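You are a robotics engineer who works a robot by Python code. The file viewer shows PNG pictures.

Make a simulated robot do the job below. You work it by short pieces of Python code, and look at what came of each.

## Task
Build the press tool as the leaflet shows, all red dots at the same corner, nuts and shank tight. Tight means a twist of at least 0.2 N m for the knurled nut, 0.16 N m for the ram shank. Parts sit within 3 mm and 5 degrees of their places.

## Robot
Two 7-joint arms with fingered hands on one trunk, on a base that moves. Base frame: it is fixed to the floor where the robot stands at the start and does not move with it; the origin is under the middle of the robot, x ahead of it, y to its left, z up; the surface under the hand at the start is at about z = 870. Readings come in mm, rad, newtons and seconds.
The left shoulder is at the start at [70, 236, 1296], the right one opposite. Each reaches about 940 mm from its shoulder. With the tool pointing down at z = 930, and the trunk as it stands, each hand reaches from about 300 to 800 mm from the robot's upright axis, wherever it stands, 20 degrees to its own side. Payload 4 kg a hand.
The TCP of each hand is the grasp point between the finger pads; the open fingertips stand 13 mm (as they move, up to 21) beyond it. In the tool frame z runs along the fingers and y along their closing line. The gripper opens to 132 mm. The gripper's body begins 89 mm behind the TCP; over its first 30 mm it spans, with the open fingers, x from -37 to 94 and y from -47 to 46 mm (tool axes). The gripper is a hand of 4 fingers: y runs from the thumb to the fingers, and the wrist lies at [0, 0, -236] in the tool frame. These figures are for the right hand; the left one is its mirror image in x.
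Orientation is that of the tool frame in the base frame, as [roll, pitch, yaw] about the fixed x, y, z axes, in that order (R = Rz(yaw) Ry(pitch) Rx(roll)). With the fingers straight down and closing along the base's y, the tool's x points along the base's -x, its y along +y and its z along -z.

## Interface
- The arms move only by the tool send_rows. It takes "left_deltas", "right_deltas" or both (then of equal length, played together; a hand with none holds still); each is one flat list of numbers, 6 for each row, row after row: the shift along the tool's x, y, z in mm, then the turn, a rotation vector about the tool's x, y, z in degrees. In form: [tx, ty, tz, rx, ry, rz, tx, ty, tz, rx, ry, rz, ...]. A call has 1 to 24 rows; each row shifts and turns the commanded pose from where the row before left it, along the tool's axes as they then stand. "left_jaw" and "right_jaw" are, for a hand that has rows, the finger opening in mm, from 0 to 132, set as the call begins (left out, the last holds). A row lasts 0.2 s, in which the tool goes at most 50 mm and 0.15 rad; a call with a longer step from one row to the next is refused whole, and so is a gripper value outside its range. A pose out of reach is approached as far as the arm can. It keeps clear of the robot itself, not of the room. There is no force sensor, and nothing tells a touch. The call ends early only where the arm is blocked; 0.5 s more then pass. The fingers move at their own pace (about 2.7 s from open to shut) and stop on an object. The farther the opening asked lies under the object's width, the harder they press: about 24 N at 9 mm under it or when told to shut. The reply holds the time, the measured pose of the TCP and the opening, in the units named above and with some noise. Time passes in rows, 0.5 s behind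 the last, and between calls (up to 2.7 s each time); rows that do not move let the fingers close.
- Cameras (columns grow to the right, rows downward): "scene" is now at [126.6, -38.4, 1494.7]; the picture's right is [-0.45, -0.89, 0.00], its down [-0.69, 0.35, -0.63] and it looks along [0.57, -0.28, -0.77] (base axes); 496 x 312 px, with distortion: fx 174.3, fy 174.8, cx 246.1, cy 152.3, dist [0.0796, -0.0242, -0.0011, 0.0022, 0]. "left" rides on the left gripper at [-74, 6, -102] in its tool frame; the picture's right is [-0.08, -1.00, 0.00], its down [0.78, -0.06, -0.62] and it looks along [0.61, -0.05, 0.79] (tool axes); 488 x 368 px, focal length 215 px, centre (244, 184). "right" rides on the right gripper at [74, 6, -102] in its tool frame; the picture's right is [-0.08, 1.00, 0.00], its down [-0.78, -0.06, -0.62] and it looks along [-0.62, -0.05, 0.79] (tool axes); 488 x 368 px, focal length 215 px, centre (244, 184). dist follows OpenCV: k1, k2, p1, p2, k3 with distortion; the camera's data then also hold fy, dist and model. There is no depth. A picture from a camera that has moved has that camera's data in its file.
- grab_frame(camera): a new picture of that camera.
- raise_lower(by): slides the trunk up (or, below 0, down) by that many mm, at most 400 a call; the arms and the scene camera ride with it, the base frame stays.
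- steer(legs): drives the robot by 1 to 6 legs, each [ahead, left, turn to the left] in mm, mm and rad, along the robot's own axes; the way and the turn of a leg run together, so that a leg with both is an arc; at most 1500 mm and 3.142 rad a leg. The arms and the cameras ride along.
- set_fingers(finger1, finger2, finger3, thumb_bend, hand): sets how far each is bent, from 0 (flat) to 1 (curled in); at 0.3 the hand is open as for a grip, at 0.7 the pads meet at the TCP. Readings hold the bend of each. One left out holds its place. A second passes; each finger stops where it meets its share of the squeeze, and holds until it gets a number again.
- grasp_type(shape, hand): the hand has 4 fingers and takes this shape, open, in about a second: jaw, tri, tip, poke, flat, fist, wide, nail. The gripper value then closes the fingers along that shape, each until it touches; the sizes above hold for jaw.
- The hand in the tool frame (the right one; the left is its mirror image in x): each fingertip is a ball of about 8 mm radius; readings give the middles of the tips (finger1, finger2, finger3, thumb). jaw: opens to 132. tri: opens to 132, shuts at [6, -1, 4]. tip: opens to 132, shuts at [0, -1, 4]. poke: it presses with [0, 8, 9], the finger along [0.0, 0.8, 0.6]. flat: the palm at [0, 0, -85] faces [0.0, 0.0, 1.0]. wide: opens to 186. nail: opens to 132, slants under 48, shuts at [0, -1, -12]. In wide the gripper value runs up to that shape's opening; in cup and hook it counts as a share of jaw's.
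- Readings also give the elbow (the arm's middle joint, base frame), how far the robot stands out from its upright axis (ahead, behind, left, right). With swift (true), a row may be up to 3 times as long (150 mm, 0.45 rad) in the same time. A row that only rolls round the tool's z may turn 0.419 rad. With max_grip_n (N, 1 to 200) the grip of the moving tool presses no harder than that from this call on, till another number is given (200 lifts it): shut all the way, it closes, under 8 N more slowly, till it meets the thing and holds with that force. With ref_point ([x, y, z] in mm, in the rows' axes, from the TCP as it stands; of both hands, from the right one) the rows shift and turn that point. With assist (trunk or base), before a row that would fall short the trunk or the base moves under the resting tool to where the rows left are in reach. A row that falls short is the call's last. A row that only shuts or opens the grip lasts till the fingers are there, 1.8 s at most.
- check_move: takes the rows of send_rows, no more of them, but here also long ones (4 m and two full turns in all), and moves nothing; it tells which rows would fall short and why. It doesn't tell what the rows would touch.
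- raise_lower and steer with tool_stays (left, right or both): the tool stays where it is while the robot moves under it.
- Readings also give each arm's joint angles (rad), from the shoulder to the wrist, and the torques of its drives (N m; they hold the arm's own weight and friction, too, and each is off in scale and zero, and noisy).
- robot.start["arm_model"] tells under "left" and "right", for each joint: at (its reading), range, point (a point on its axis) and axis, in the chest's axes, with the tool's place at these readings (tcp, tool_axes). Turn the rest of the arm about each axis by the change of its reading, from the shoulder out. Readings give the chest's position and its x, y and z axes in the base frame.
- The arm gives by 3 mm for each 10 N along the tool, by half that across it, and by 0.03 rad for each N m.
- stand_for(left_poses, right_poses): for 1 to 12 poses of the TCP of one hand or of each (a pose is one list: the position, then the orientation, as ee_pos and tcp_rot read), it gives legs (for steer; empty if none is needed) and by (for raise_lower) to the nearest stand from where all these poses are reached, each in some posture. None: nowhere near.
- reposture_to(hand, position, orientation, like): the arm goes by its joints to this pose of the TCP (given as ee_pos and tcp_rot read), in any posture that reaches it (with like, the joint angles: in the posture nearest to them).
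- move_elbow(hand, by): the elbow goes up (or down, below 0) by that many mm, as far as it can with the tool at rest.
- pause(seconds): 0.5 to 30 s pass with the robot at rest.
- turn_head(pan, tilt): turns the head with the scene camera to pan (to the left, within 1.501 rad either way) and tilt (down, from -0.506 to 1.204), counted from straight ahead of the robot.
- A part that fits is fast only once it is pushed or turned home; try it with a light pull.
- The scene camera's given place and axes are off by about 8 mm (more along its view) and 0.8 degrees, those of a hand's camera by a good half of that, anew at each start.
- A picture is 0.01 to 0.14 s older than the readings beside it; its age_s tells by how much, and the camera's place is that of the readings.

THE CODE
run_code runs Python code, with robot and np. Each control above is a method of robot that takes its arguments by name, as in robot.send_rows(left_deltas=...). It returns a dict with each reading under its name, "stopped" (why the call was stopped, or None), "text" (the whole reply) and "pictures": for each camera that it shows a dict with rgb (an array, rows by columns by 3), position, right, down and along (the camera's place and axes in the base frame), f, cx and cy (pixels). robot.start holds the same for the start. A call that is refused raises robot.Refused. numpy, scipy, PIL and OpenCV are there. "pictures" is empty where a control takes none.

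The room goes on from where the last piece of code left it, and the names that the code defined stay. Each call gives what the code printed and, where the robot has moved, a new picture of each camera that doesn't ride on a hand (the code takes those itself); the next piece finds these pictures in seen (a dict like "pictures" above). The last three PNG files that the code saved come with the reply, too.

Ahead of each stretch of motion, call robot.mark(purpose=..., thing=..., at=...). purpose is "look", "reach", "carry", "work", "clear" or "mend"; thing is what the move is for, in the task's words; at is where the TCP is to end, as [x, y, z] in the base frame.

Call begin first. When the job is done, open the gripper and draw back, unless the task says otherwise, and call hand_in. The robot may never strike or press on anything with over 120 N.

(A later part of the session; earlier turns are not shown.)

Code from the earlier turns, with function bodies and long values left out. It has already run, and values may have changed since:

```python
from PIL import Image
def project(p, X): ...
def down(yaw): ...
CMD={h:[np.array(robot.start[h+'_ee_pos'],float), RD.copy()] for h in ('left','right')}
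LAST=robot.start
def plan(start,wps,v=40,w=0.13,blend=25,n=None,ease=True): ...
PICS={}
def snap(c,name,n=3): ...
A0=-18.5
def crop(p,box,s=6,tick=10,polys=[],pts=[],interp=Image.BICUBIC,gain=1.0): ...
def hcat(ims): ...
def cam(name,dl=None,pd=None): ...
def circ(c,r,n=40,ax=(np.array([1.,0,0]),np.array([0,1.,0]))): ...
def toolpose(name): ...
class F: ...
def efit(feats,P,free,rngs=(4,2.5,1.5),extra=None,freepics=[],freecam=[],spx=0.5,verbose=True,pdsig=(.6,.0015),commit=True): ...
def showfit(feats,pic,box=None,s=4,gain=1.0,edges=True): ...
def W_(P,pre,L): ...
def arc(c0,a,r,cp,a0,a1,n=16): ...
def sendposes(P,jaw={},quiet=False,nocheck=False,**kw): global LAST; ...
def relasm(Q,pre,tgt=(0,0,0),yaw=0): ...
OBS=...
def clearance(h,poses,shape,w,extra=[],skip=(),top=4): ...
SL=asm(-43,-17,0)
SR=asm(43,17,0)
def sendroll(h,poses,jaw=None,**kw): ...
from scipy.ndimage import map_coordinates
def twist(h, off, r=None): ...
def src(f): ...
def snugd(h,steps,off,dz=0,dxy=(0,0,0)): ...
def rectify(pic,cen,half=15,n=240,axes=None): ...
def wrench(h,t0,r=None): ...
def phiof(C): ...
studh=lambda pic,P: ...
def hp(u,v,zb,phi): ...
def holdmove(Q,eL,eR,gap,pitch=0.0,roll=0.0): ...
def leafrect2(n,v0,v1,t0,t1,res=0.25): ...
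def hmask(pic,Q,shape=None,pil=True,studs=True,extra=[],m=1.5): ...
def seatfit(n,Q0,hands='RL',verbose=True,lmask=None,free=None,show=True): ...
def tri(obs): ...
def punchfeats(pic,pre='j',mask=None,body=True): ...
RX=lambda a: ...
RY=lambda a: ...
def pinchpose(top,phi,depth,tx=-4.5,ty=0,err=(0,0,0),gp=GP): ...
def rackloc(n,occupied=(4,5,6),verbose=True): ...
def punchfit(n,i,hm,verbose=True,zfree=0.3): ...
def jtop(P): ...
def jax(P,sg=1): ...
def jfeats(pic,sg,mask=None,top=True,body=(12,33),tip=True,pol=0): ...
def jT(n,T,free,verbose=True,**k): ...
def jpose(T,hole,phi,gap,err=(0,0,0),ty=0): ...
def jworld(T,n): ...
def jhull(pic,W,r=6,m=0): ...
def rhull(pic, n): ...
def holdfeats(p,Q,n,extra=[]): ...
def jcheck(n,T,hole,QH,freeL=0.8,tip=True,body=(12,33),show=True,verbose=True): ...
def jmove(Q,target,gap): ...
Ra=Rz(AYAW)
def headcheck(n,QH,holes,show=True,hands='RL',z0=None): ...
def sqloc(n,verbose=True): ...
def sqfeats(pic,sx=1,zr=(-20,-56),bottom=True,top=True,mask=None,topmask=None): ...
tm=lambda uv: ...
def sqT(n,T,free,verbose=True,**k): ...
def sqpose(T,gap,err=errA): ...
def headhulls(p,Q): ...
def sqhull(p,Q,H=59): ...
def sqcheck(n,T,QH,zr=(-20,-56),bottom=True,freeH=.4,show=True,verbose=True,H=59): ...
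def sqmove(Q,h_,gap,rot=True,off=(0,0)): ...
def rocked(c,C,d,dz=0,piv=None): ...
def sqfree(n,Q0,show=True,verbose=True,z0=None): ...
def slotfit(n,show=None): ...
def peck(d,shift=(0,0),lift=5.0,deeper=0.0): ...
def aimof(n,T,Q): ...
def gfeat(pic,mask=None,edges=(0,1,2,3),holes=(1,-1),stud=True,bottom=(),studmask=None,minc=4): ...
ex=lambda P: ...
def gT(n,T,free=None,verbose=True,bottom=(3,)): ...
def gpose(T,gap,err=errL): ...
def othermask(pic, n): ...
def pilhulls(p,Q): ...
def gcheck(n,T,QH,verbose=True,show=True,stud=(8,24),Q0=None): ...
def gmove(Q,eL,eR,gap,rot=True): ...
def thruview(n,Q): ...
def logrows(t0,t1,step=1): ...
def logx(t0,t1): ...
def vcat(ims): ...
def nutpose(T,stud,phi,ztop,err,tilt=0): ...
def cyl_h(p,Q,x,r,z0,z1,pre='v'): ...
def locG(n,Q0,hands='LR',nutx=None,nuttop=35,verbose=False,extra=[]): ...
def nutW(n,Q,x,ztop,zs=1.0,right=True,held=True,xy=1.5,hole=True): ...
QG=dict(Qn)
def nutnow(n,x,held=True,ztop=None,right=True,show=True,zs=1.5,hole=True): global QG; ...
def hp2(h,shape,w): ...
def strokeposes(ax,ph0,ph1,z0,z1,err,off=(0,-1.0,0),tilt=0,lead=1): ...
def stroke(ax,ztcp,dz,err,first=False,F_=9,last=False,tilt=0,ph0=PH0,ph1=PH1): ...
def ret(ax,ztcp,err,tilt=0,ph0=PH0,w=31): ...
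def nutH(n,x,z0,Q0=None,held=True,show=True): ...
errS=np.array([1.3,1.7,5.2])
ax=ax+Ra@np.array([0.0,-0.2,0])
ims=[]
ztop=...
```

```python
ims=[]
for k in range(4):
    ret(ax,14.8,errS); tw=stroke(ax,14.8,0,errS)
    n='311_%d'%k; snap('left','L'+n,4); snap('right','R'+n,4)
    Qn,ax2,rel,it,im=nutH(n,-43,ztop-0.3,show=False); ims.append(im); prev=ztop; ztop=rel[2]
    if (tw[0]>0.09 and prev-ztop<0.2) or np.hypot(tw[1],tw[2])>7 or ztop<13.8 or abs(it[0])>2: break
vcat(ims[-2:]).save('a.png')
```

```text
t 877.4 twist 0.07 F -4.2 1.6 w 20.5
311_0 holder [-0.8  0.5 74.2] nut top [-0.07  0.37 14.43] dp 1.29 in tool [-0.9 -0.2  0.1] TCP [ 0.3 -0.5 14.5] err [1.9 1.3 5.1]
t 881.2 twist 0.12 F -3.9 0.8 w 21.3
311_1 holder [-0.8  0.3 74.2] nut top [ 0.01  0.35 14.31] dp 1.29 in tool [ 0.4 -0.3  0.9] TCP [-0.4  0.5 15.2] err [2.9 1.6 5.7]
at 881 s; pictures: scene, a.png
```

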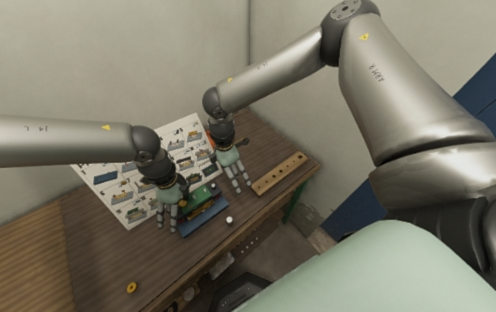

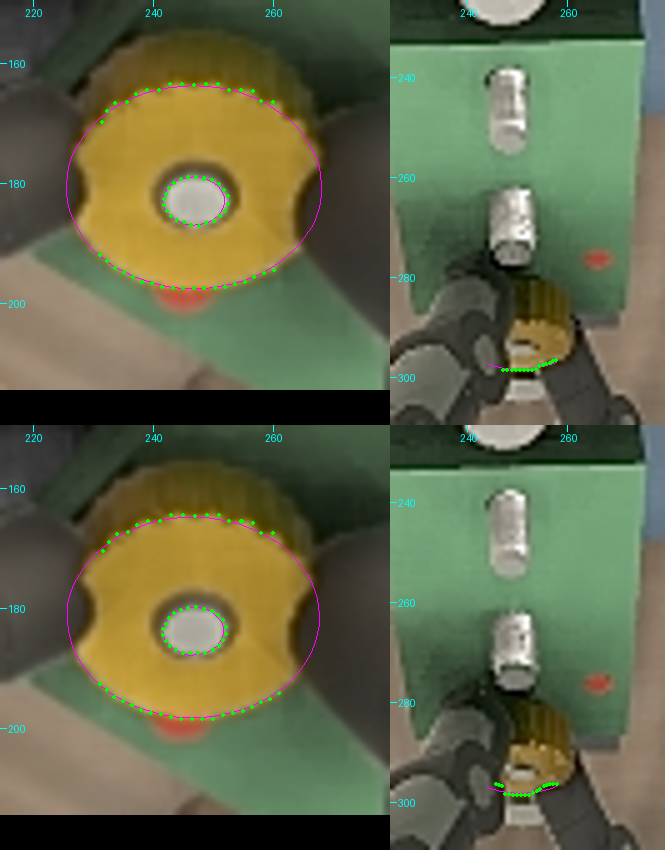

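```python
def nutphase(n,z=None,span=38):
    # centre from the outline in the tool picture, then the phase of the 24 teeth along the near rim (assembly frame, degrees, counter-clockwise positive)
    pic='L'+n; c=cam(pic); p,R=toolpose(pic); N=dict(nx=NUTC[0],ny=NUTC[1],nz=NUTC[2]); C_=lambda P:np.array([P['nx'],P['ny'],P['nz']])
    f=F(pic,lambda P,c:circ(C_(P),12.5,90),lambda uv:abs(uv[:,0]-246)<14,minc=4); N=efit([f],N,dict(nx=2,ny=2),rngs=(4,2.5,1.5),verbose=False); o=C_(N)
    w=Ra.T@(c['position']-o); a0=np.arctan2(w[1],w[0]); an=a0+np.radians(np.arange(-span,span,0.5)); im=PICS[pic]['rgb'].astype(float)[...,:2].mean(2); s_=0
    for r_,z_ in((12.1,0),(12.4,0),(12.7,0)):
        uv=project(c,o+np.stack([r_*np.cos(an),r_*np.sin(an),z_+0*an],1)@Ra.T); s_=s_+map_coordinates(im,[uv[:,1],uv[:,0]],order=3)/3
    s_=s_-np.convolve(np.pad(s_,15,'edge'),np.ones(31)/31,'valid'); a_=np.sum(s_*np.hanning(len(an))**.5*np.exp(-1j*24*an))
    return round(-np.degrees(np.angle(a_))/24,1),round(abs(a_)/len(an),1),R.T@(o-p)
for n,z in(('309',15.74),('310_0',15.43),('310_1',15.09),('310_2',14.62),('311_0',14.43),('311_1',14.31)):
    NUTC=ax2+[0,0,z]; print(n,nutphase(n))
hcat([Image.fromarray(rectify('L'+n,ax2+[0,0,14.3],half=16,n=400)) for n in('310_2','311_0','311_1')]).save('a.png')
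```

```text
309 (np.float64(7.1), np.float64(7.4), array([-0.46, -0.3 , -1.49]))
310_0 (np.float64(-7.2), np.float64(6.4), array([-0.19, -0.22, -0.91]))
310_1 (np.float64(3.3), np.float64(7.4), array([-0.63, -0.35,  0.2 ]))
310_2 (np.float64(1.7), np.float64(6.7), array([-0.61,  0.06,  0.56]))
311_0 (np.float64(0.8), np.float64(6.6), array([-0.94, -0.23,  0.18]))
311_1 (np.float64(1.2), np.float64(7.0), array([ 0.24, -0.33,  0.92]))
at 881 s; pictures: a.png
```

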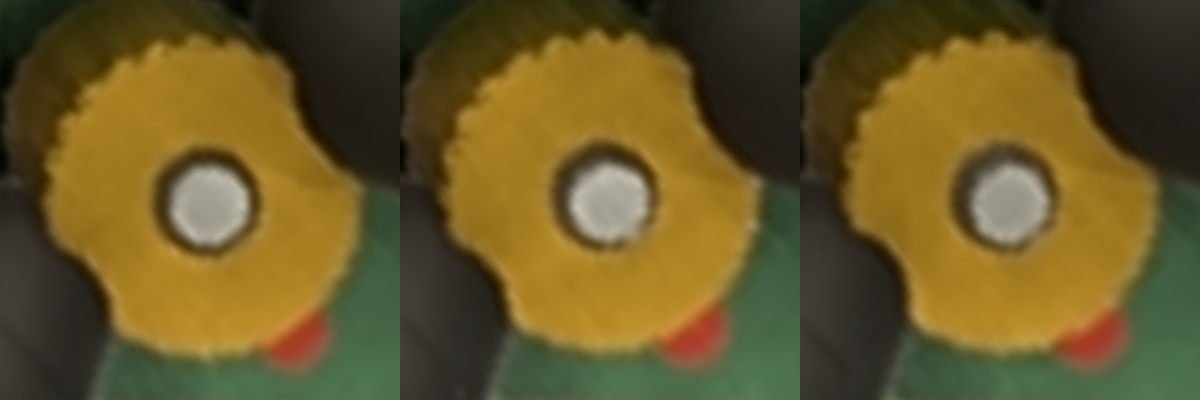

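```python
def nutstate(n,x,z,show=True,dp=True):
    global NUTC,QG
    snap('left','L'+n,4); snap('right','R'+n,3)
    Qn,fs=locG(n,QG,nutx=x,nuttop=z+2)
    ax=W_(Qn,'h',(np.sign(x)*43.06,0,0)); ax[2]=W_(Qn,'v',(x,0,0))[2]; NUTC=ax+[0,0,z]
    ph,amp,it=nutphase(n); p,R=toolpose('L'+n); ft=np.array(LAST['left_fingertips']); tw=twist('left',(it[0],it[1],4))
    print('%s t %.1f phi %.1f twist %.2f F %.1f %.1f | phase %.1f (%.0f) | in tool'%(n,LAST['time_s'],phiof(R),*tw,ph,amp),it.round(1),'holder',relasm(Qn,'h')[0][:2].round(1),'f',ft[1][1:],'t',ft[3][1:])
    return dict(ax=ax,ph=ph,it=it,tw=tw,phi=phiof(R),err=p-CMD['left'][0],Q=Qn)
axN=ax2.copy(); TILT=-2.5; OFFN=np.array([0,-0.6,3.5])
errS=np.array([1.3,1.6,5.6])
ps=strokeposes(axN,phiof(CMD['left'][1]),141,15.6,15.6,errS)
Rt=down(A0+141)@RX(TILT); pt=axN+[0,0,14.2-3.5]-Rt@OFFN-errS
sendroll('left',ps+[(pt,Rt),(pt,Rt)],jaw=31,quiet=True)
s0=nutstate('312',-43,14.3)
crop(PICS['L312'],(190,130,310,230),7,gain=1.4).save('a.png')
```

```text
312 t 883.5 phi 141.3 twist 0.01 F 0.3 0.4 | phase 2.6 (9) | in tool [-2.4  1.   1.2] holder [-0.7  0.4] f [22.5  5.7] t [-25.6   3.9]
at 883 s; pictures: scene, a.png
```

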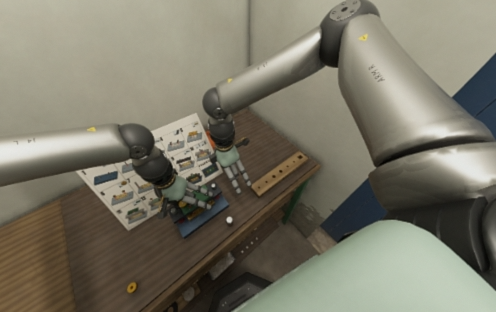

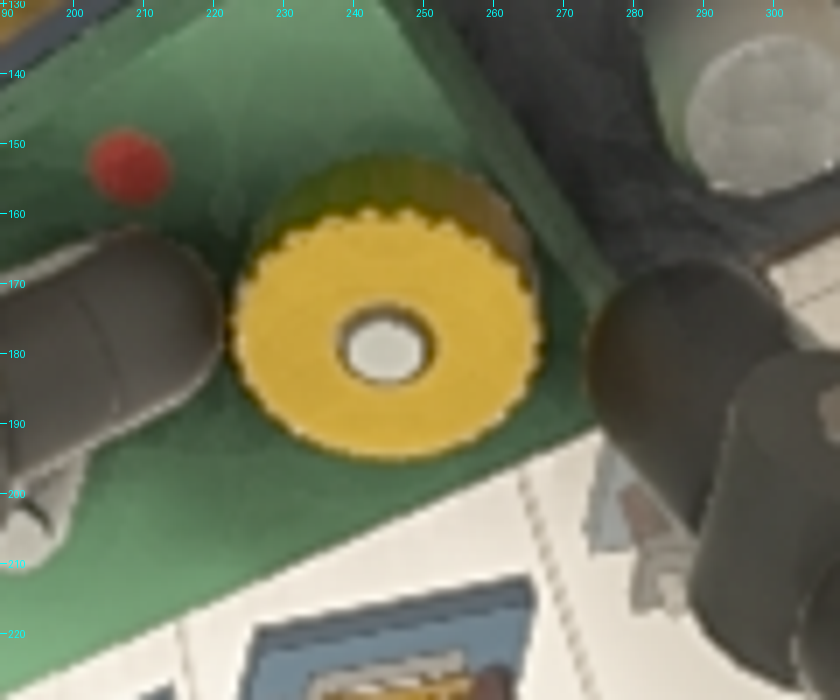

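```python
c,C=CMD['left']; t0L=np.array(LAST['left_joint torques'])
d=C@(s0['it']-np.array([0,-0.6,-0.1]))
sendposes({'left':[(c+0.7*d,C),(c+d,C)]},quiet=True)
print('wrench',(Ra.T@wrench('left',t0L)).round(1))
s0=nutstate('313',-43,14.3)
crop(PICS['L313'],(190,130,310,230),7,gain=1.4).save('a.png')
```

```text
wrench [ 0.1  0.2 -2.5]
313 t 884.5 phi 141.2 twist 0.01 F -0.1 0.3 | phase 3.2 (10) | in tool [-0.   0.2 -0.6] holder [-0.7  0.2] f [22.5  5.7] t [-25.6   3.9]
at 884 s; pictures: scene, a.png
```

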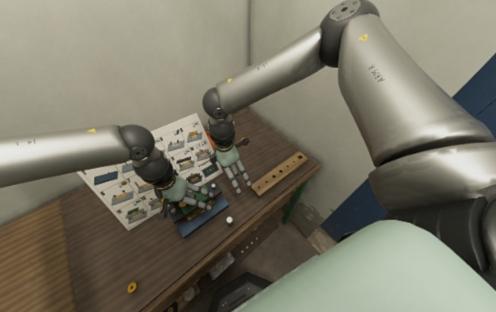

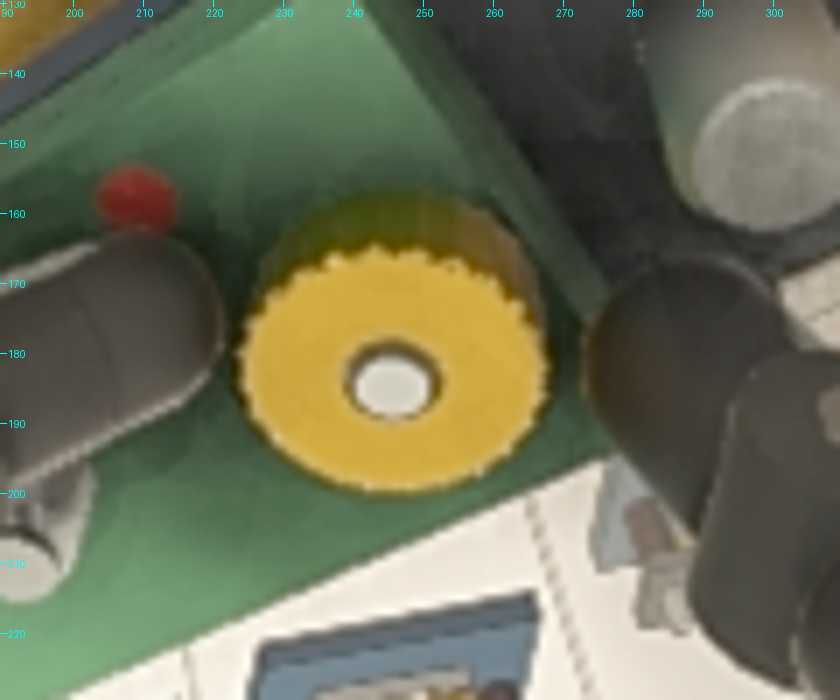

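```python
c,C=CMD['left']
robot.mark(purpose='work',thing='knurled nut',at=[float(x) for x in c])
sendposes({'left':[(c,C)]*2},{'left':0},max_grip_n=18,quiet=True)
s0=nutstate('314',-43,14.3)
def tighten(tag,x,z,s0,n=8,steps=(2.4,1.6),goal=0.3,drift=2.2,off=None,phmin=40):
    off=s0['it'].copy() if off is None else np.array(off,float); prev=s0; hist=[s0]
    for k in range(n):
        snugd('left',steps,off)
        s=nutstate('%s_%d'%(tag,k),x,z); mv=(s['ph']-prev['ph']+11)%15-11
        print('     nut moved %.1f, hand %.1f'%(mv,s['phi']-prev['phi'])); s['mv']=mv; hist.append(s); prev=s
        if s['tw'][0]>goal or np.hypot(*s['tw'][1:])>9 or abs(s['it'][0]-off[0])>drift or s['phi']<phmin: break
    return hist
H1=tighten('315',-43,14.3,s0,n=5)
hcat([crop(PICS[n],(200,140,300,220),5,gain=1.4) for n in('L314','L315_0','L315_%d'%(len(H1)-2))]).save('a.png')
```

```text
314 t 885.8 phi 141.1 twist 0.01 F 0.2 1.2 | phase 2.2 (7) | in tool [ 0.4  0.8 -0.7] holder [-0.7  0.3] f [17.1  5. ] t [-17.2   3. ]
315_0 t 886.7 phi 137.4 twist 0.15 F 1.7 2.3 | phase 2.9 (8) | in tool [ 0.8  0.7 -1.2] holder [-0.8 -0.1] f [17.1  5. ] t [-17.9   2.6]
     nut moved 0.7, hand -3.7
315_1 t 887.4 phi 133.9 twist 0.28 F 4.6 3.8 | phase 1.6 (10) | in tool [ 1.8  0.8 -1.2] holder [-0.1 -0. ] f [17.1  5. ] t [-17.9   2.6]
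     nut moved -1.3, hand -3.5
315_2 t 888.0 phi 130.1 twist 0.41 F 5.7 4.2 | phase 1.0 (9) | in tool [ 2.4  0.7 -1.9] holder [-0.4 -0. ] f [17.1  5. ] t [-18.4   3.1]
     nut moved -0.6, hand -3.8
at 888 s; pictures: scene, a.png
```

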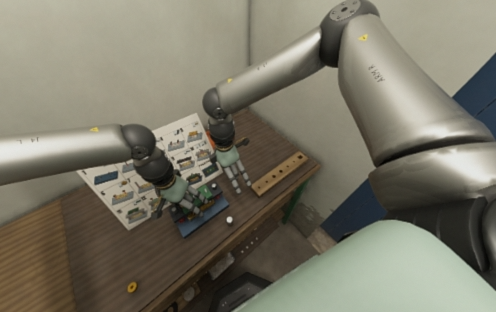

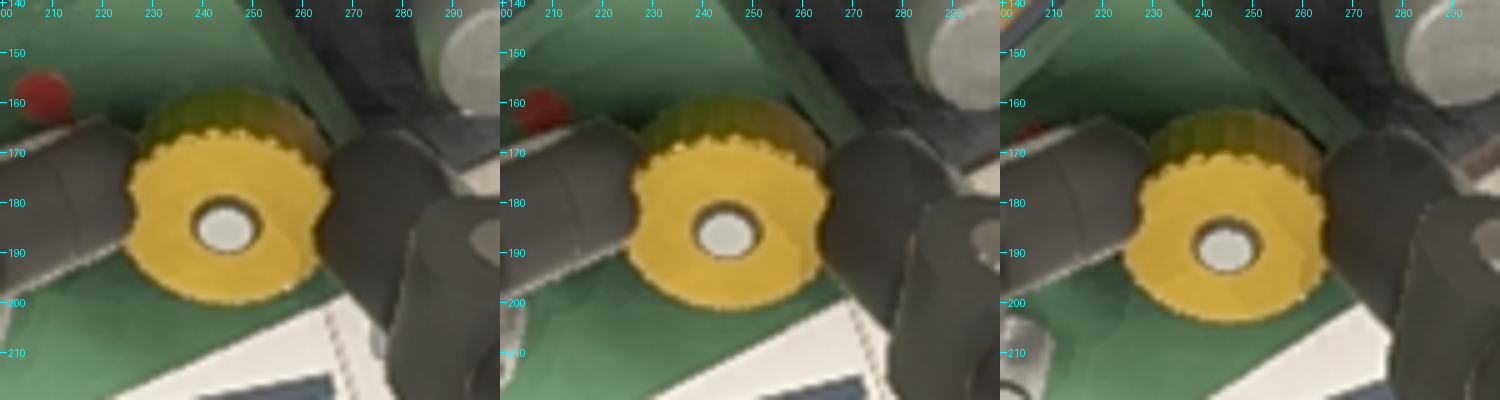

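```python
tn=[(n,PICS[n]['read']['time_s']) for n in PICS if n[0]=='L' and 'read' in PICS[n]]
for lo,hi,S in((286,326,SL),(470,575,SR)):
    NUTC=S+[0,0,43.6]
    for n,t in tn:
        if lo<t<hi:
            try:
                r=PICS[n]['read']; p,R=toolpose(n); it0=R.T@(NUTC-p)
                if abs(it0[2])<12:
                    ph,amp,it=nutphase(n[1:]); print(n,t,r['left_shape'],'phi %.0f'%phiof(R),'tw %.2f'%twist('left',(it[0],it[1],4),r)[0],'phase',ph,amp,it.round(1),r['left_gripper_width'])
            except Exception as ex: print(n,'x')
```

```text
L103 286.1 jaw phi 62 tw 0.06 phase -6.6 5.6 [-0.4  1.3  2.3] 16.0
L104 288.1 jaw phi -88 tw 0.08 phase -4.8 3.7 [0.9 1.4 4. ] 14.7
L105 292.6 jaw phi -156 tw 0.00 phase -4.4 6.7 [-1.5  0.8  1.7] 33.2
L106 295.1 jaw phi 104 tw 0.12 phase -7.0 6.5 [1.8 1.7 1.5] 15.2
L107 296.7 jaw phi 9 tw 0.15 phase -6.5 2.2 [3.  1.6 1.3] 15.8
L108 299.8 jaw phi 1 tw 0.12 phase -7.1 2.5 [3.3 1.5 1.6] 15.6
L109 305.4 tip phi 155 tw 0.08 phase -6.1 10.3 [-1.2 -1.1  7.9] 34.3
L110 307.8 tip phi 155 tw 0.08 phase -6.1 9.3 [-0.2 -0.6 -2.1] 18.1
L111 309.5 tip phi 135 tw 0.02 phase 5.2 0.3 [12.6  0.1 -4. ] 12.0
L113 314.5 tri phi 135 tw -0.03 phase 7.2 4.3 [-8.2 -1.5  8.9] 35.2
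L114 317.4 tri phi 135 tw -0.04 phase 2.1 2.5 [-9.6  1.2  1.3] 5.1
L115 320.5 tri phi 124 tw 0.36 phase 2.8 0.1 [-11.1   4.1  -1.1] 2.8
L163_1 471.4 jaw phi 2 tw 0.05 phase -4.4 3.4 [-0.4  1.  -0.1] 12.5
L163_2 472.7 jaw phi -9 tw 0.18 phase 1.7 2.4 [-0.8  1.2  0.2] 10.4
L164_0 473.8 jaw phi -15 tw 0.01 phase -6.3 2.5 [-1.2  2.6  0.2] 11.0
L164_1 474.8 jaw phi -21 tw 0.17 phase 2.8 4.4 [-1.2  1.2 -0.1] 11.5
L164_2 476.1 jaw phi -27 tw 0.17 phase -1.1 2.1 [-1.5  1.2 -0.2] 13.4
L164_3 477.3 jaw phi -33 tw 0.06 phase -4.1 4.8 [-2.3  0.6 -0.5] 13.6
L164_4 478.2 jaw phi -39 tw 0.20 phase -0.7 3.3 [-1.3  2.1  0.7] 12.5
L165_0 480.4 jaw phi -50 tw 0.18 phase -5.4 4.2 [-2.2  1.6  0. ] 11.1
L165_1 481.9 jaw phi -61 tw 0.02 phase 0.6 4.4 [-7.9  1.3 -0.3] 12.1
L165_2 483.0 jaw phi -72 tw 0.32 phase -6.7 4.1 [-7.7  2.3 -0.2] 12.7
L166_0 484.1 jaw phi -79 tw 0.04 phase -7.4 4.6 [-9.2  2.9  0.6] 11.8
L166_1 485.2 jaw phi -86 tw 0.04 phase -2.6 7.6 [-11.2   2.2  -0.3] 11.9
L166_2 486.3 jaw phi -93 tw -0.05 phase -2.6 6.0 [-12.4   1.6  -0.6] 11.1
L167 489.4 jaw phi 60 tw -0.17 phase -4.9 3.8 [ 1.4 -1.  -1.8] 34.8
L168 490.9 jaw phi 60 tw 0.08 phase -5.6 5.9 [-0.2  0.5  2.3] 33.4
L169 492.8 jaw phi 60 tw -0.05 phase -7.3 2.7 [ 0.2  3.5 -0.5] 17.7
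L170_0 493.9 jaw phi 54 tw -0.03 phase -5.4 1.7 [0.7 3.7 0.1] 14.0
L170_1 494.7 jaw phi 48 tw 0.14 phase -4.2 1.9 [1.  2.6 0.2] 14.7
L170_2 495.6 jaw phi 42 tw 0.17 phase -5.3 2.1 [0.6 2.9 0.1] 13.2
L170_3 496.3 jaw phi 37 tw 0.15 phase -6.2 4.4 [0.2 2.7 0.3] 13.2
L170_4 497.1 jaw phi 31 tw 0.17 phase -6.5 2.7 [1.1 2.5 0.3] 13.3
L171 497.8 jaw phi 30 tw 0.16 phase -6.7 0.3 [ 1.6  3.8 -0.1] 11.9
L172_0 498.7 jaw phi 25 tw -0.08 phase -5.0 3.2 [ 3.6  4.  -0.7] 11.1
L172_1 499.6 jaw phi 20 tw 0.42 phase -6.8 0.4 [2.9 4.5 0.3] 8.8
L173 502.0 jaw phi 20 tw 0.02 phase -6.6 4.8 [-0.6  1.8  4.2] 32.9
L174 503.9 jaw phi 20 tw -0.05 phase 6.7 0.9 [-1.   4.3 -0.4] 13.4
L175_0 504.8 jaw phi 15 tw 0.02 phase -3.9 0.3 [-0.8  3.7 -0.3] 13.9
L175_1 505.7 jaw phi 10 tw 0.05 phase 6.0 0.3 [-1.1  3.2 -0.4] 13.6
L175_2 506.6 jaw phi 5 tw 0.07 phase 6.7 1.8 [-1.4  3.4 -0.4] 12.9
L176 507.9 jaw phi -3 tw 0.14 phase -6.4 2.9 [-1.4  4.2 -0.4] 10.6
L177_0 508.6 jaw phi -7 tw 0.20 phase 1.3 0.4 [-0.8  4.  -0. ] 11.1
L177_1 509.2 jaw phi -12 tw 0.23 phase -6.4 0.6 [-0.6  4.   0.2] 10.9
L177_2 509.9 jaw phi -17 tw 0.10 phase 7.4 0.3 [-2.3  3.6 -0.2] 10.9
L178 511.2 jaw phi -24 tw 0.03 phase 1.4 0.2 [-5.4  5.5  0.2] 5.6
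L180 512.9 jaw phi -33 tw -0.07 phase -5.5 6.5 [-0.7  1.1  4.3] 34.1
L181 514.8 jaw phi -33 tw -0.05 phase -6.1 1.2 [-0.4  4.9 -0.1] 14.9
L182_0 515.9 jaw phi -52 tw 0.16 phase -4.2 1.0 [0.4 4.7 0.5] 10.2
L182_1 517.0 jaw phi -71 tw 0.08 phase -1.8 4.7 [3.  3.6 0.4] 10.4
L183_0 517.9 jaw phi -76 tw 0.12 phase -5.6 4.0 [2.  4.2 0.7] 10.5
L183_1 518.7 jaw phi -81 tw -0.32 phase -0.3 2.2 [-2.1  4.3  0.6] 9.0
L184 521.9 jaw phi 15 tw 0.03 phase 0.4 3.3 [-0.1  3.3 -0.3] 32.3
L185 524.0 jaw phi 15 tw -0.02 phase 0.3 2.4 [-0.4  3.4  0.1] 11.8
L186_0 524.8 jaw phi 10 tw -0.02 phase 0.8 1.5 [-0.4  3.8 -0.3] 11.7
L186_1 526.4 jaw phi 5 tw 0.21 phase 0.1 1.4 [-0.9  3.9 -0.5] 11.9
L186_2 528.3 jaw phi 0 tw 0.08 phase -4.1 1.3 [-0.1  3.6 -0.4] 12.4
L187_0 530.3 jaw phi -6 tw 0.32 phase 6.5 1.1 [-0.4  4.7 -0.2] 12.2
L187_1 533.5 jaw phi -12 tw 0.12 phase 4.4 1.0 [-2.6  5.1 -0.4] 12.1
L187_2 534.7 jaw phi -18 tw -0.10 phase -7.3 0.8 [-2.9  4.6  0.2] 9.9
L188 536.8 jaw phi 5 tw 0.02 phase -5.2 3.1 [ 0.4  5.3 -2.4] 34.8
L189 544.3 jaw phi 5 tw -0.04 phase -3.7 1.8 [-1.1  4.6  1.1] 34.8
L190 547.0 jaw phi 5 tw -0.01 phase -2.2 1.5 [-0.2  6.3  0.2] 8.1
L191_0 547.7 jaw phi 1 tw 0.12 phase -4.2 1.5 [-0.2  6.1  0.2] 8.1
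L191_1 548.2 jaw phi -1 tw 0.09 phase -6.3 1.2 [-0.   6.   0.3] 8.1
L191_2 548.9 jaw phi -5 tw 0.22 phase 6.3 0.2 [0.1 6.1 0.3] 8.1
L191_3 549.6 jaw phi -9 tw 0.22 phase -1.5 0.6 [-0.1  6.4  0.4] 8.2
L191_4 550.3 jaw phi -12 tw 0.05 phase 3.7 1.3 [1.4 6.2 0.7] 8.2
L191_5 551.1 jaw phi -16 tw 0.17 phase -2.3 0.1 [2.4 6.  0.8] 7.8
L192 552.2 jaw phi -16 tw 0.09 phase -3.3 1.1 [2.5 7.2 0.6] 6.2
L193_0 552.8 jaw phi -19 tw 0.17 phase -7.0 1.4 [2.5 7.6 0.5] 6.1
L193_1 553.5 jaw phi -23 tw 0.27 phase 3.0 1.4 [2.5 7.9 0.4] 6.1
L193_2 554.2 jaw phi -26 tw 0.09 phase -2.0 1.4 [2.4 8.1 0.5] 6.1
L193_3 555.0 jaw phi -30 tw 0.03 phase -2.1 0.8 [0.4 7.7 0.4] 6.0
L194 557.6 jaw phi -30 tw -0.02 phase -0.9 4.6 [-2.6  3.2  5.2] 35.0
L195 561.4 tip phi -30 tw -0.02 phase -1.4 5.4 [-0.4  1.  -1.1] 33.4
L196 564.3 tip phi -30 tw -0.06 phase -1.3 5.6 [-0.9  1.1 -0.8] 19.3
L197_0 565.0 tip phi -33 tw 0.09 phase -1.0 6.4 [-0.8  1.  -0.8] 19.2
L197_1 565.8 tip phi -37 tw 0.02 phase -0.4 5.8 [-0.4  1.1 -0.4] 17.2
L197_2 566.5 tip phi -40 tw 0.08 phase -0.1 4.8 [-0.5  0.9 -0.3] 17.3
L197_3 567.1 tip phi -43 tw 0.04 phase -1.1 6.3 [-0.7  1.  -0.3] 16.8
L197_4 567.9 tip phi -46 tw 0.18 phase -1.0 6.7 [-0.6  1.  -0.3] 16.7
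L197_5 568.6 tip phi -49 tw 0.22 phase -0.9 6.9 [-0.8  0.8 -0.7] 16.7
L198_0 569.2 tip phi -52 tw 0.24 phase -1.0 9.5 [-0.3  0.7 -0.4] 16.4
L198_1 569.9 tip phi -56 tw 0.11 phase 5.8 8.8 [-0.4  1.1 -0.2] 16.2
L198_2 570.6 tip phi -58 tw 0.22 phase 6.6 8.6 [-0.4  0.9 -0.1] 16.5
L198_3 571.5 tip phi -62 tw -0.09 phase -7.0 8.1 [ 4.8  1.4 -0.2] 15.0
L199 573.2 tip phi -62 tw 0.02 phase -5.4 8.3 [-0.3 -0.3 11.2] 45.6
at 888 s; pictures: none, as the robot has not moved
```

```python
snap('right','R316',10)
def tipmarks(pr,pl):
    p,R=toolpose(pl); ft=np.array(PICS[pl]['read']['left_fingertips']); c=cam(pr); out=[]
    for i,r_ in((1,8),(3,10)):
        X=p+R@ft[i]; w=X-c['position']; w/=np.linalg.norm(w); a=np.cross(w,[0,0,1.]); a/=np.linalg.norm(a); out.append(project(c,circ(X,r_,30,ax=(a,np.cross(w,a)))))
    return out
vcat([hcat([crop(PICS['R296'],(195,265,245,320),10,gain=1.8,polys=tipmarks('R296','L296')),crop(PICS['R316'],(225,265,285,320),10,gain=1.8,polys=tipmarks('R316','L315_2'))]),hcat([crop(PICS['R300'],(195,245,245,300),10,gain=1.8),crop(PICS['R311_1'],(220,265,280,320),10,gain=1.8,polys=tipmarks('R311_1','L311_1'))])]).save('a.png')
```

```text
at 888 s; pictures: a.png
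```

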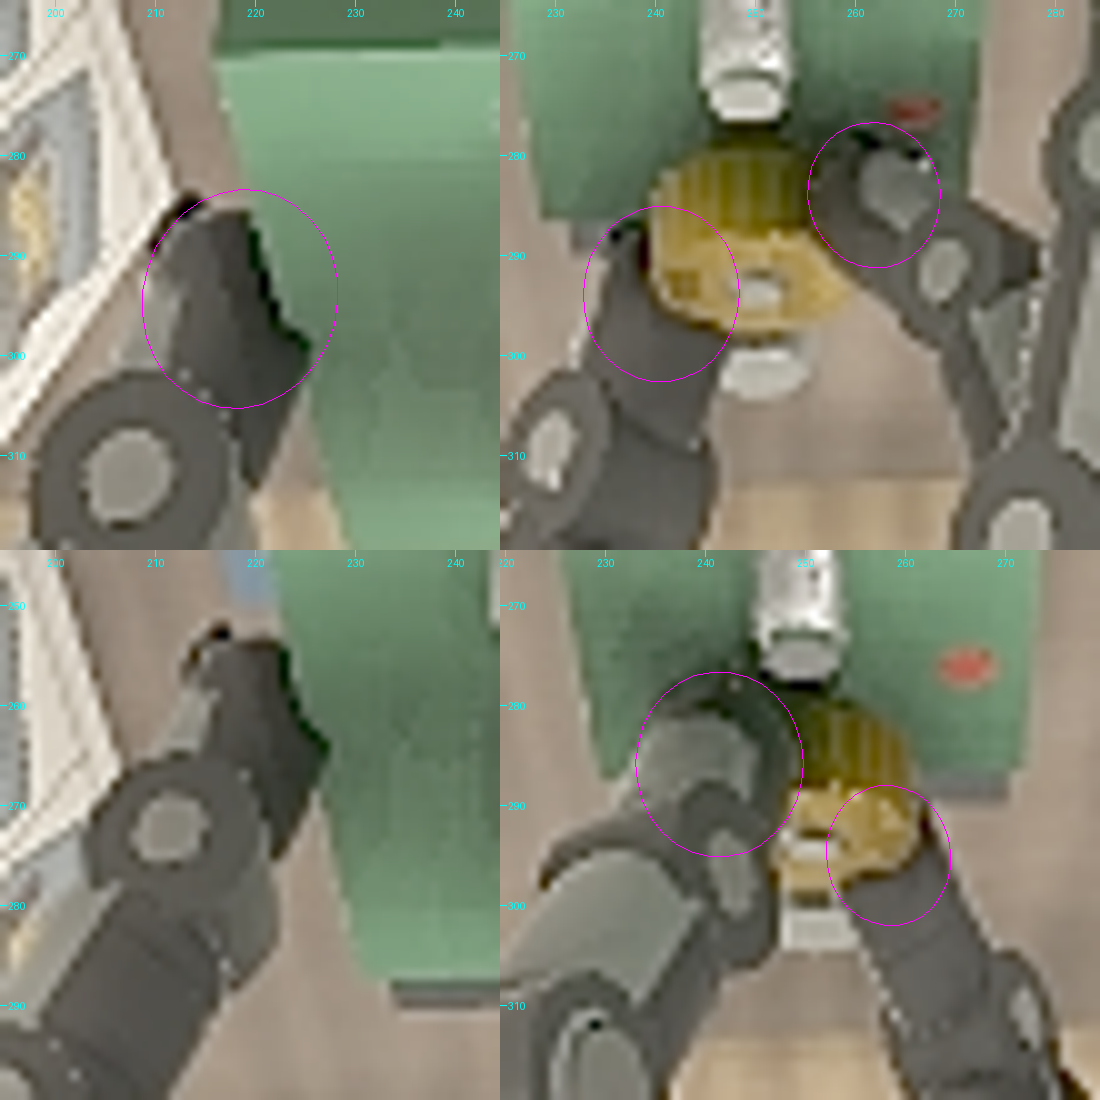

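```python
c,C=CMD['left']; sN=H1[-1]
err=s0['err'].copy(); axN=s0['ax']; print(err)
Rt=down(A0+118)@RX(-0.5); pt=axN+[0,0,15.0-3.5]-Rt@np.array([0,-0.3,3.5])-err
sendposes({'left':[(c+[0,0,0.01],C),(c+[0,0,1.0],C)]+plan((c+[0,0,1.0],C),[(pt+[0,0,0.8],Rt)],w=0.12)+[(pt,Rt)]},{'left':31},quiet=True)
s0=nutstate('317',-43,14.3)
crop(PICS['L317'],(190,130,310,230),7,gain=1.4).save('a.png')
```

```text
[4.9  1.21 6.03]
317 t 890.5 phi 117.9 twist 0.02 F -0.1 0.0 | phase 1.6 (8) | in tool [ 0.4 -0.8 -0.4] holder [-0.5 -0.2] f [22.8  5.1] t [-25.6   3. ]
at 890 s; pictures: scene, a.png
```

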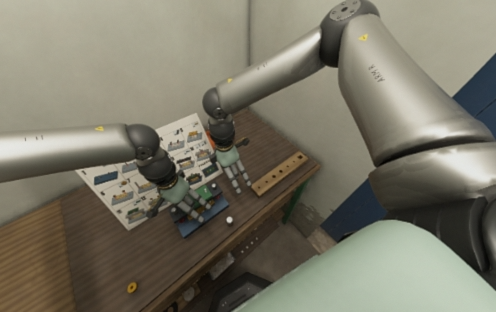

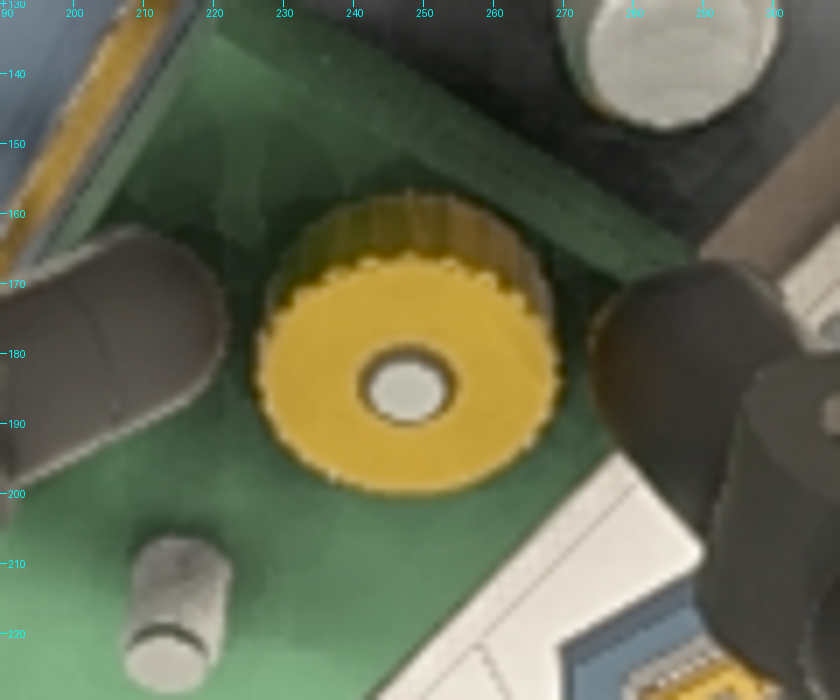

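```python
c,C=CMD['left']; c=c+[0,0,1.2]+C@np.array([0.3,0,0])
sendposes({'left':[(c,C)]},quiet=True)
sendposes({'left':[(c,C)]*2},{'left':0},max_grip_n=18,quiet=True)
s0=nutstate('318',-43,14.3)
H2=tighten('319',-43,14.3,s0,n=5,steps=(2.0,1.3),goal=0.33)
hcat([crop(PICS[n],(200,140,300,220),5,gain=1.4) for n in('L318','L319_0','L319_%d'%(len(H2)-2))]).save('a.png')
```

```text
318 t 892.6 phi 118.1 twist 0.13 F 0.1 0.1 | phase 1.2 (9) | in tool [ 0.3 -0.4  0.1] holder [-0.4 -0.2] f [16.8  4.1] t [-18.9   2.4]
319_0 t 893.5 phi 115.0 twist 0.01 F 1.3 0.7 | phase 1.4 (10) | in tool [ 0.6 -0.6  0. ] holder [-0.7 -0.2] f [16.8  4.1] t [-18.9   2.4]
     nut moved 0.2, hand -3.1
319_1 t 894.2 phi 111.7 twist 0.12 F 4.3 2.2 | phase -0.1 (8) | in tool [ 0.6 -0.6 -0.1] holder [-0.8 -0. ] f [16.8  4.1] t [-18.9   2.4]
     nut moved -1.5, hand -3.3
319_2 t 894.8 phi 108.4 twist 0.16 F 5.7 1.5 | phase -1.2 (8) | in tool [ 1.  -0.6  0.3] holder [-0.8  0.2] f [16.8  4.1] t [-18.9   2.4]
     nut moved -1.1, hand -3.3
319_3 t 895.4 phi 105.3 twist 0.08 F 5.5 1.5 | phase -2.0 (8) | in tool [ 1.4 -0.4 -0.3] holder [-1.1 -0.2] f [16.2  3.9] t [-18.9   2.4]
     nut moved -0.8, hand -3.1
319_4 t 896.1 phi 101.8 twist 0.10 F 6.7 2.1 | phase -1.6 (8) | in tool [ 2.7 -0.7  0.3] holder [-0.9 -0.1] f [16.2  3.9] t [-18.9   2.4]
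     nut moved 0.4, hand -3.5
at 896 s; pictures: scene, a.png
```

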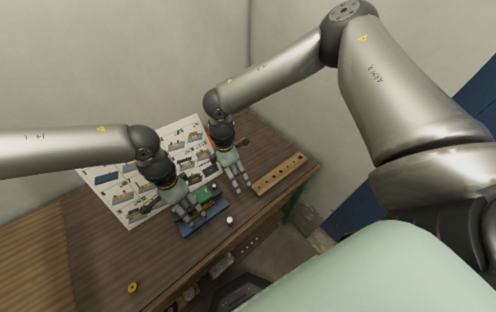

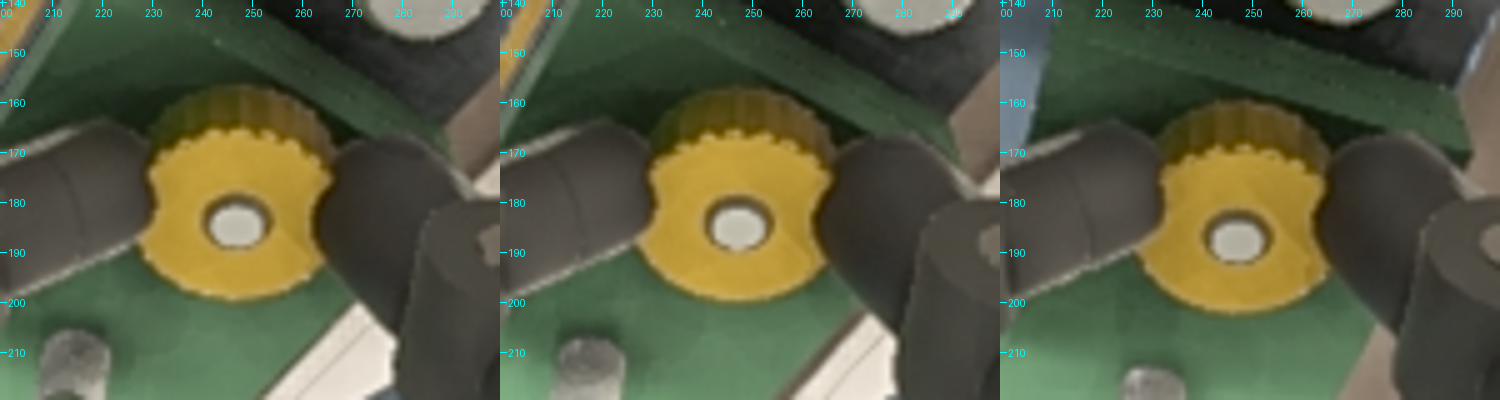

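```python
s=nutstate('320',-43,14.3)
snap('scene','S320',1)
im=vcat([hcat([crop('L320',(0,0,488,368),2),crop('R320',(0,0,488,368),2)])]) 
im.save('a.png')
print(LAST['text'])
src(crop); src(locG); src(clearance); print(OBS if len(str(OBS))<3000 else len(OBS))
```

```text
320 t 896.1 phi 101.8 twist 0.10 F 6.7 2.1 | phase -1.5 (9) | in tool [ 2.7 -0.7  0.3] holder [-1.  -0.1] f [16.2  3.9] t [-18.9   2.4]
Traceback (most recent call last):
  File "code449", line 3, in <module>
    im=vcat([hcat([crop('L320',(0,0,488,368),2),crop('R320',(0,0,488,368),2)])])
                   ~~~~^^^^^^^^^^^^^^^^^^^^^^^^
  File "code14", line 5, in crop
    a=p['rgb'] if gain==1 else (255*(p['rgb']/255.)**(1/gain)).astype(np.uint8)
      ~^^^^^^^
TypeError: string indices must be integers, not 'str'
at 896 s; pictures: none, as the robot has not moved
```

```python
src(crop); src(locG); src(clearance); print(OBS if len(str(OBS))<3000 else len(OBS))
im=hcat([crop(PICS['L320'],(0,0,488,368),2),crop(PICS['R320'],(0,0,488,368),2)])
im.save('a.png')
print(LAST['text'])
```

```text
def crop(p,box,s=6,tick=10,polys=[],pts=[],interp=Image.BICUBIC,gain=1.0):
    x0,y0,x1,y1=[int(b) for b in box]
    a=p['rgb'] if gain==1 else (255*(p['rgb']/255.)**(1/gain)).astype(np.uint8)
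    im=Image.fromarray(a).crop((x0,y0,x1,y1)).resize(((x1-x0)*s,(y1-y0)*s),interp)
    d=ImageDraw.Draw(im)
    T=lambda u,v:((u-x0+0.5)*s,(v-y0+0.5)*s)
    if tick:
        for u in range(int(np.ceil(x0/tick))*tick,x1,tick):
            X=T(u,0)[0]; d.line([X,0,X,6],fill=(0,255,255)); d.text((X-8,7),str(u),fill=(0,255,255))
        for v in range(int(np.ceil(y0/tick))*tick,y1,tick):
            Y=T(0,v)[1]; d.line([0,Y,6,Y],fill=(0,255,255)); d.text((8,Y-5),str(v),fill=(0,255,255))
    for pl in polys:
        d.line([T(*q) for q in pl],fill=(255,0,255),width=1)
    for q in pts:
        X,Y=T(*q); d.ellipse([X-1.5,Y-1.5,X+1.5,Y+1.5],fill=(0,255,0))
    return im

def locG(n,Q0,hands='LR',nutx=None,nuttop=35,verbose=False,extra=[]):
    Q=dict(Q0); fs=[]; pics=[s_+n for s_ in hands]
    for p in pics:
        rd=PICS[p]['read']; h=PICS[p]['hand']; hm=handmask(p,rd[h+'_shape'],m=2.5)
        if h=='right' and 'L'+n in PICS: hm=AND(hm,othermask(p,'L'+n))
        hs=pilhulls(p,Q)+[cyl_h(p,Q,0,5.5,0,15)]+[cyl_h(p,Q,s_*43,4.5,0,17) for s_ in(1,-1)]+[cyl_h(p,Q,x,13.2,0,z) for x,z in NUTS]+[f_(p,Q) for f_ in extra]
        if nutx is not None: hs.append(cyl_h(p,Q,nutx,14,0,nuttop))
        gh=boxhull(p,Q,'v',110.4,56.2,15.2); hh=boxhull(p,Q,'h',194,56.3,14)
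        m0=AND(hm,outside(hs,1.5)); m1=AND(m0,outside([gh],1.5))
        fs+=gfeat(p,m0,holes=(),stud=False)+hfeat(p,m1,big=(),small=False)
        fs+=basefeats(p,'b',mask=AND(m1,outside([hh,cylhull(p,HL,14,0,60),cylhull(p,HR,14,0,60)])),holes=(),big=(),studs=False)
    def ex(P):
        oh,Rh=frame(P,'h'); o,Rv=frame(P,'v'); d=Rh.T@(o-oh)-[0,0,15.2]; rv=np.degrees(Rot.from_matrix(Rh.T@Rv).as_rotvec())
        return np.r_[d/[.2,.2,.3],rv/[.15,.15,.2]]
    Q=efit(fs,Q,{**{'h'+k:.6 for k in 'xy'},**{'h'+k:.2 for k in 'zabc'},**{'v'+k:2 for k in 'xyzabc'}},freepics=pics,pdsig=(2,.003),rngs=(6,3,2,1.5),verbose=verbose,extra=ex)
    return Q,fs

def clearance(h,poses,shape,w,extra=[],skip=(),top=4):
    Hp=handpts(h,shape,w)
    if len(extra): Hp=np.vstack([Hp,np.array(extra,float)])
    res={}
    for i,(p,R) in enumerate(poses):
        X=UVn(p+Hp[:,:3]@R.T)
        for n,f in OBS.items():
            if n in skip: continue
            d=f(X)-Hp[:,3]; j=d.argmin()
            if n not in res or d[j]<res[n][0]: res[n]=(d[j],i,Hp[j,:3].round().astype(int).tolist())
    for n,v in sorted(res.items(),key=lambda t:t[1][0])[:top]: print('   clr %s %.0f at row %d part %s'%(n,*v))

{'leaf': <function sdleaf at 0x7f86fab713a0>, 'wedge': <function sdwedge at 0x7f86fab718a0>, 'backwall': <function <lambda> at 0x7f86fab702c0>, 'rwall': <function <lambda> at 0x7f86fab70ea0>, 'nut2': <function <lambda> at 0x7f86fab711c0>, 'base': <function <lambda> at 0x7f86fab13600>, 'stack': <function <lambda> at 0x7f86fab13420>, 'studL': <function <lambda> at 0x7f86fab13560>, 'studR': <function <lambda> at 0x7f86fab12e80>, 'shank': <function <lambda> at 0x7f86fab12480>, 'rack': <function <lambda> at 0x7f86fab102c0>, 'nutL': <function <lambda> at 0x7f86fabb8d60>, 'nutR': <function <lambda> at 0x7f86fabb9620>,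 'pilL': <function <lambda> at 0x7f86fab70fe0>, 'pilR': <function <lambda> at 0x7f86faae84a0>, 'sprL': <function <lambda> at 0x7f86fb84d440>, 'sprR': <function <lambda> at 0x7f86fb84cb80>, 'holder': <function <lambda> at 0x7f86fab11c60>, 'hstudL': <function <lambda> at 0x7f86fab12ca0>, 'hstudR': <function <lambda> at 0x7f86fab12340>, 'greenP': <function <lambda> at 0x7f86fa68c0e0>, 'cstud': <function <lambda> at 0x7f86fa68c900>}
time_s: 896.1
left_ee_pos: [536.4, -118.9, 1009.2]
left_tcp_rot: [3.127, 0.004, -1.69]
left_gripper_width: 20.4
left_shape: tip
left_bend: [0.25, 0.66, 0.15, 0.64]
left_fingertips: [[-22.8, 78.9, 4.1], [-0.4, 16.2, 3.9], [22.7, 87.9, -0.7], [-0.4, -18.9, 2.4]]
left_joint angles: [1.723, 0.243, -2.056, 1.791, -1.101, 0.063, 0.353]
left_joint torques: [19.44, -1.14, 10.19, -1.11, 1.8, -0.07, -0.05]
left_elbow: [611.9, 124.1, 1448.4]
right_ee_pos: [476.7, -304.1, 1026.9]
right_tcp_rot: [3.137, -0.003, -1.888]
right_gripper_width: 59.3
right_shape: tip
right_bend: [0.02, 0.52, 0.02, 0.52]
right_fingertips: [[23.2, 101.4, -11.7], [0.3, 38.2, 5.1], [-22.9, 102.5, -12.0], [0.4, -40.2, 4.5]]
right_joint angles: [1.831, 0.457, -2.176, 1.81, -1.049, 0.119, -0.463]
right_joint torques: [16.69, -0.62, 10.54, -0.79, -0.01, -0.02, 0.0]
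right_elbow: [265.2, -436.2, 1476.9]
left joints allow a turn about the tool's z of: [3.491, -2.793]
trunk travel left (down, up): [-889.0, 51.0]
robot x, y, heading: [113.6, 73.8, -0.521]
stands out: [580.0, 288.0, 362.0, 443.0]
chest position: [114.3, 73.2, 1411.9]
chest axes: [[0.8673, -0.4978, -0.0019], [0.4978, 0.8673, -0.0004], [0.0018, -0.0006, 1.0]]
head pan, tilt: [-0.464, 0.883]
at 896 s; pictures: a.png
```

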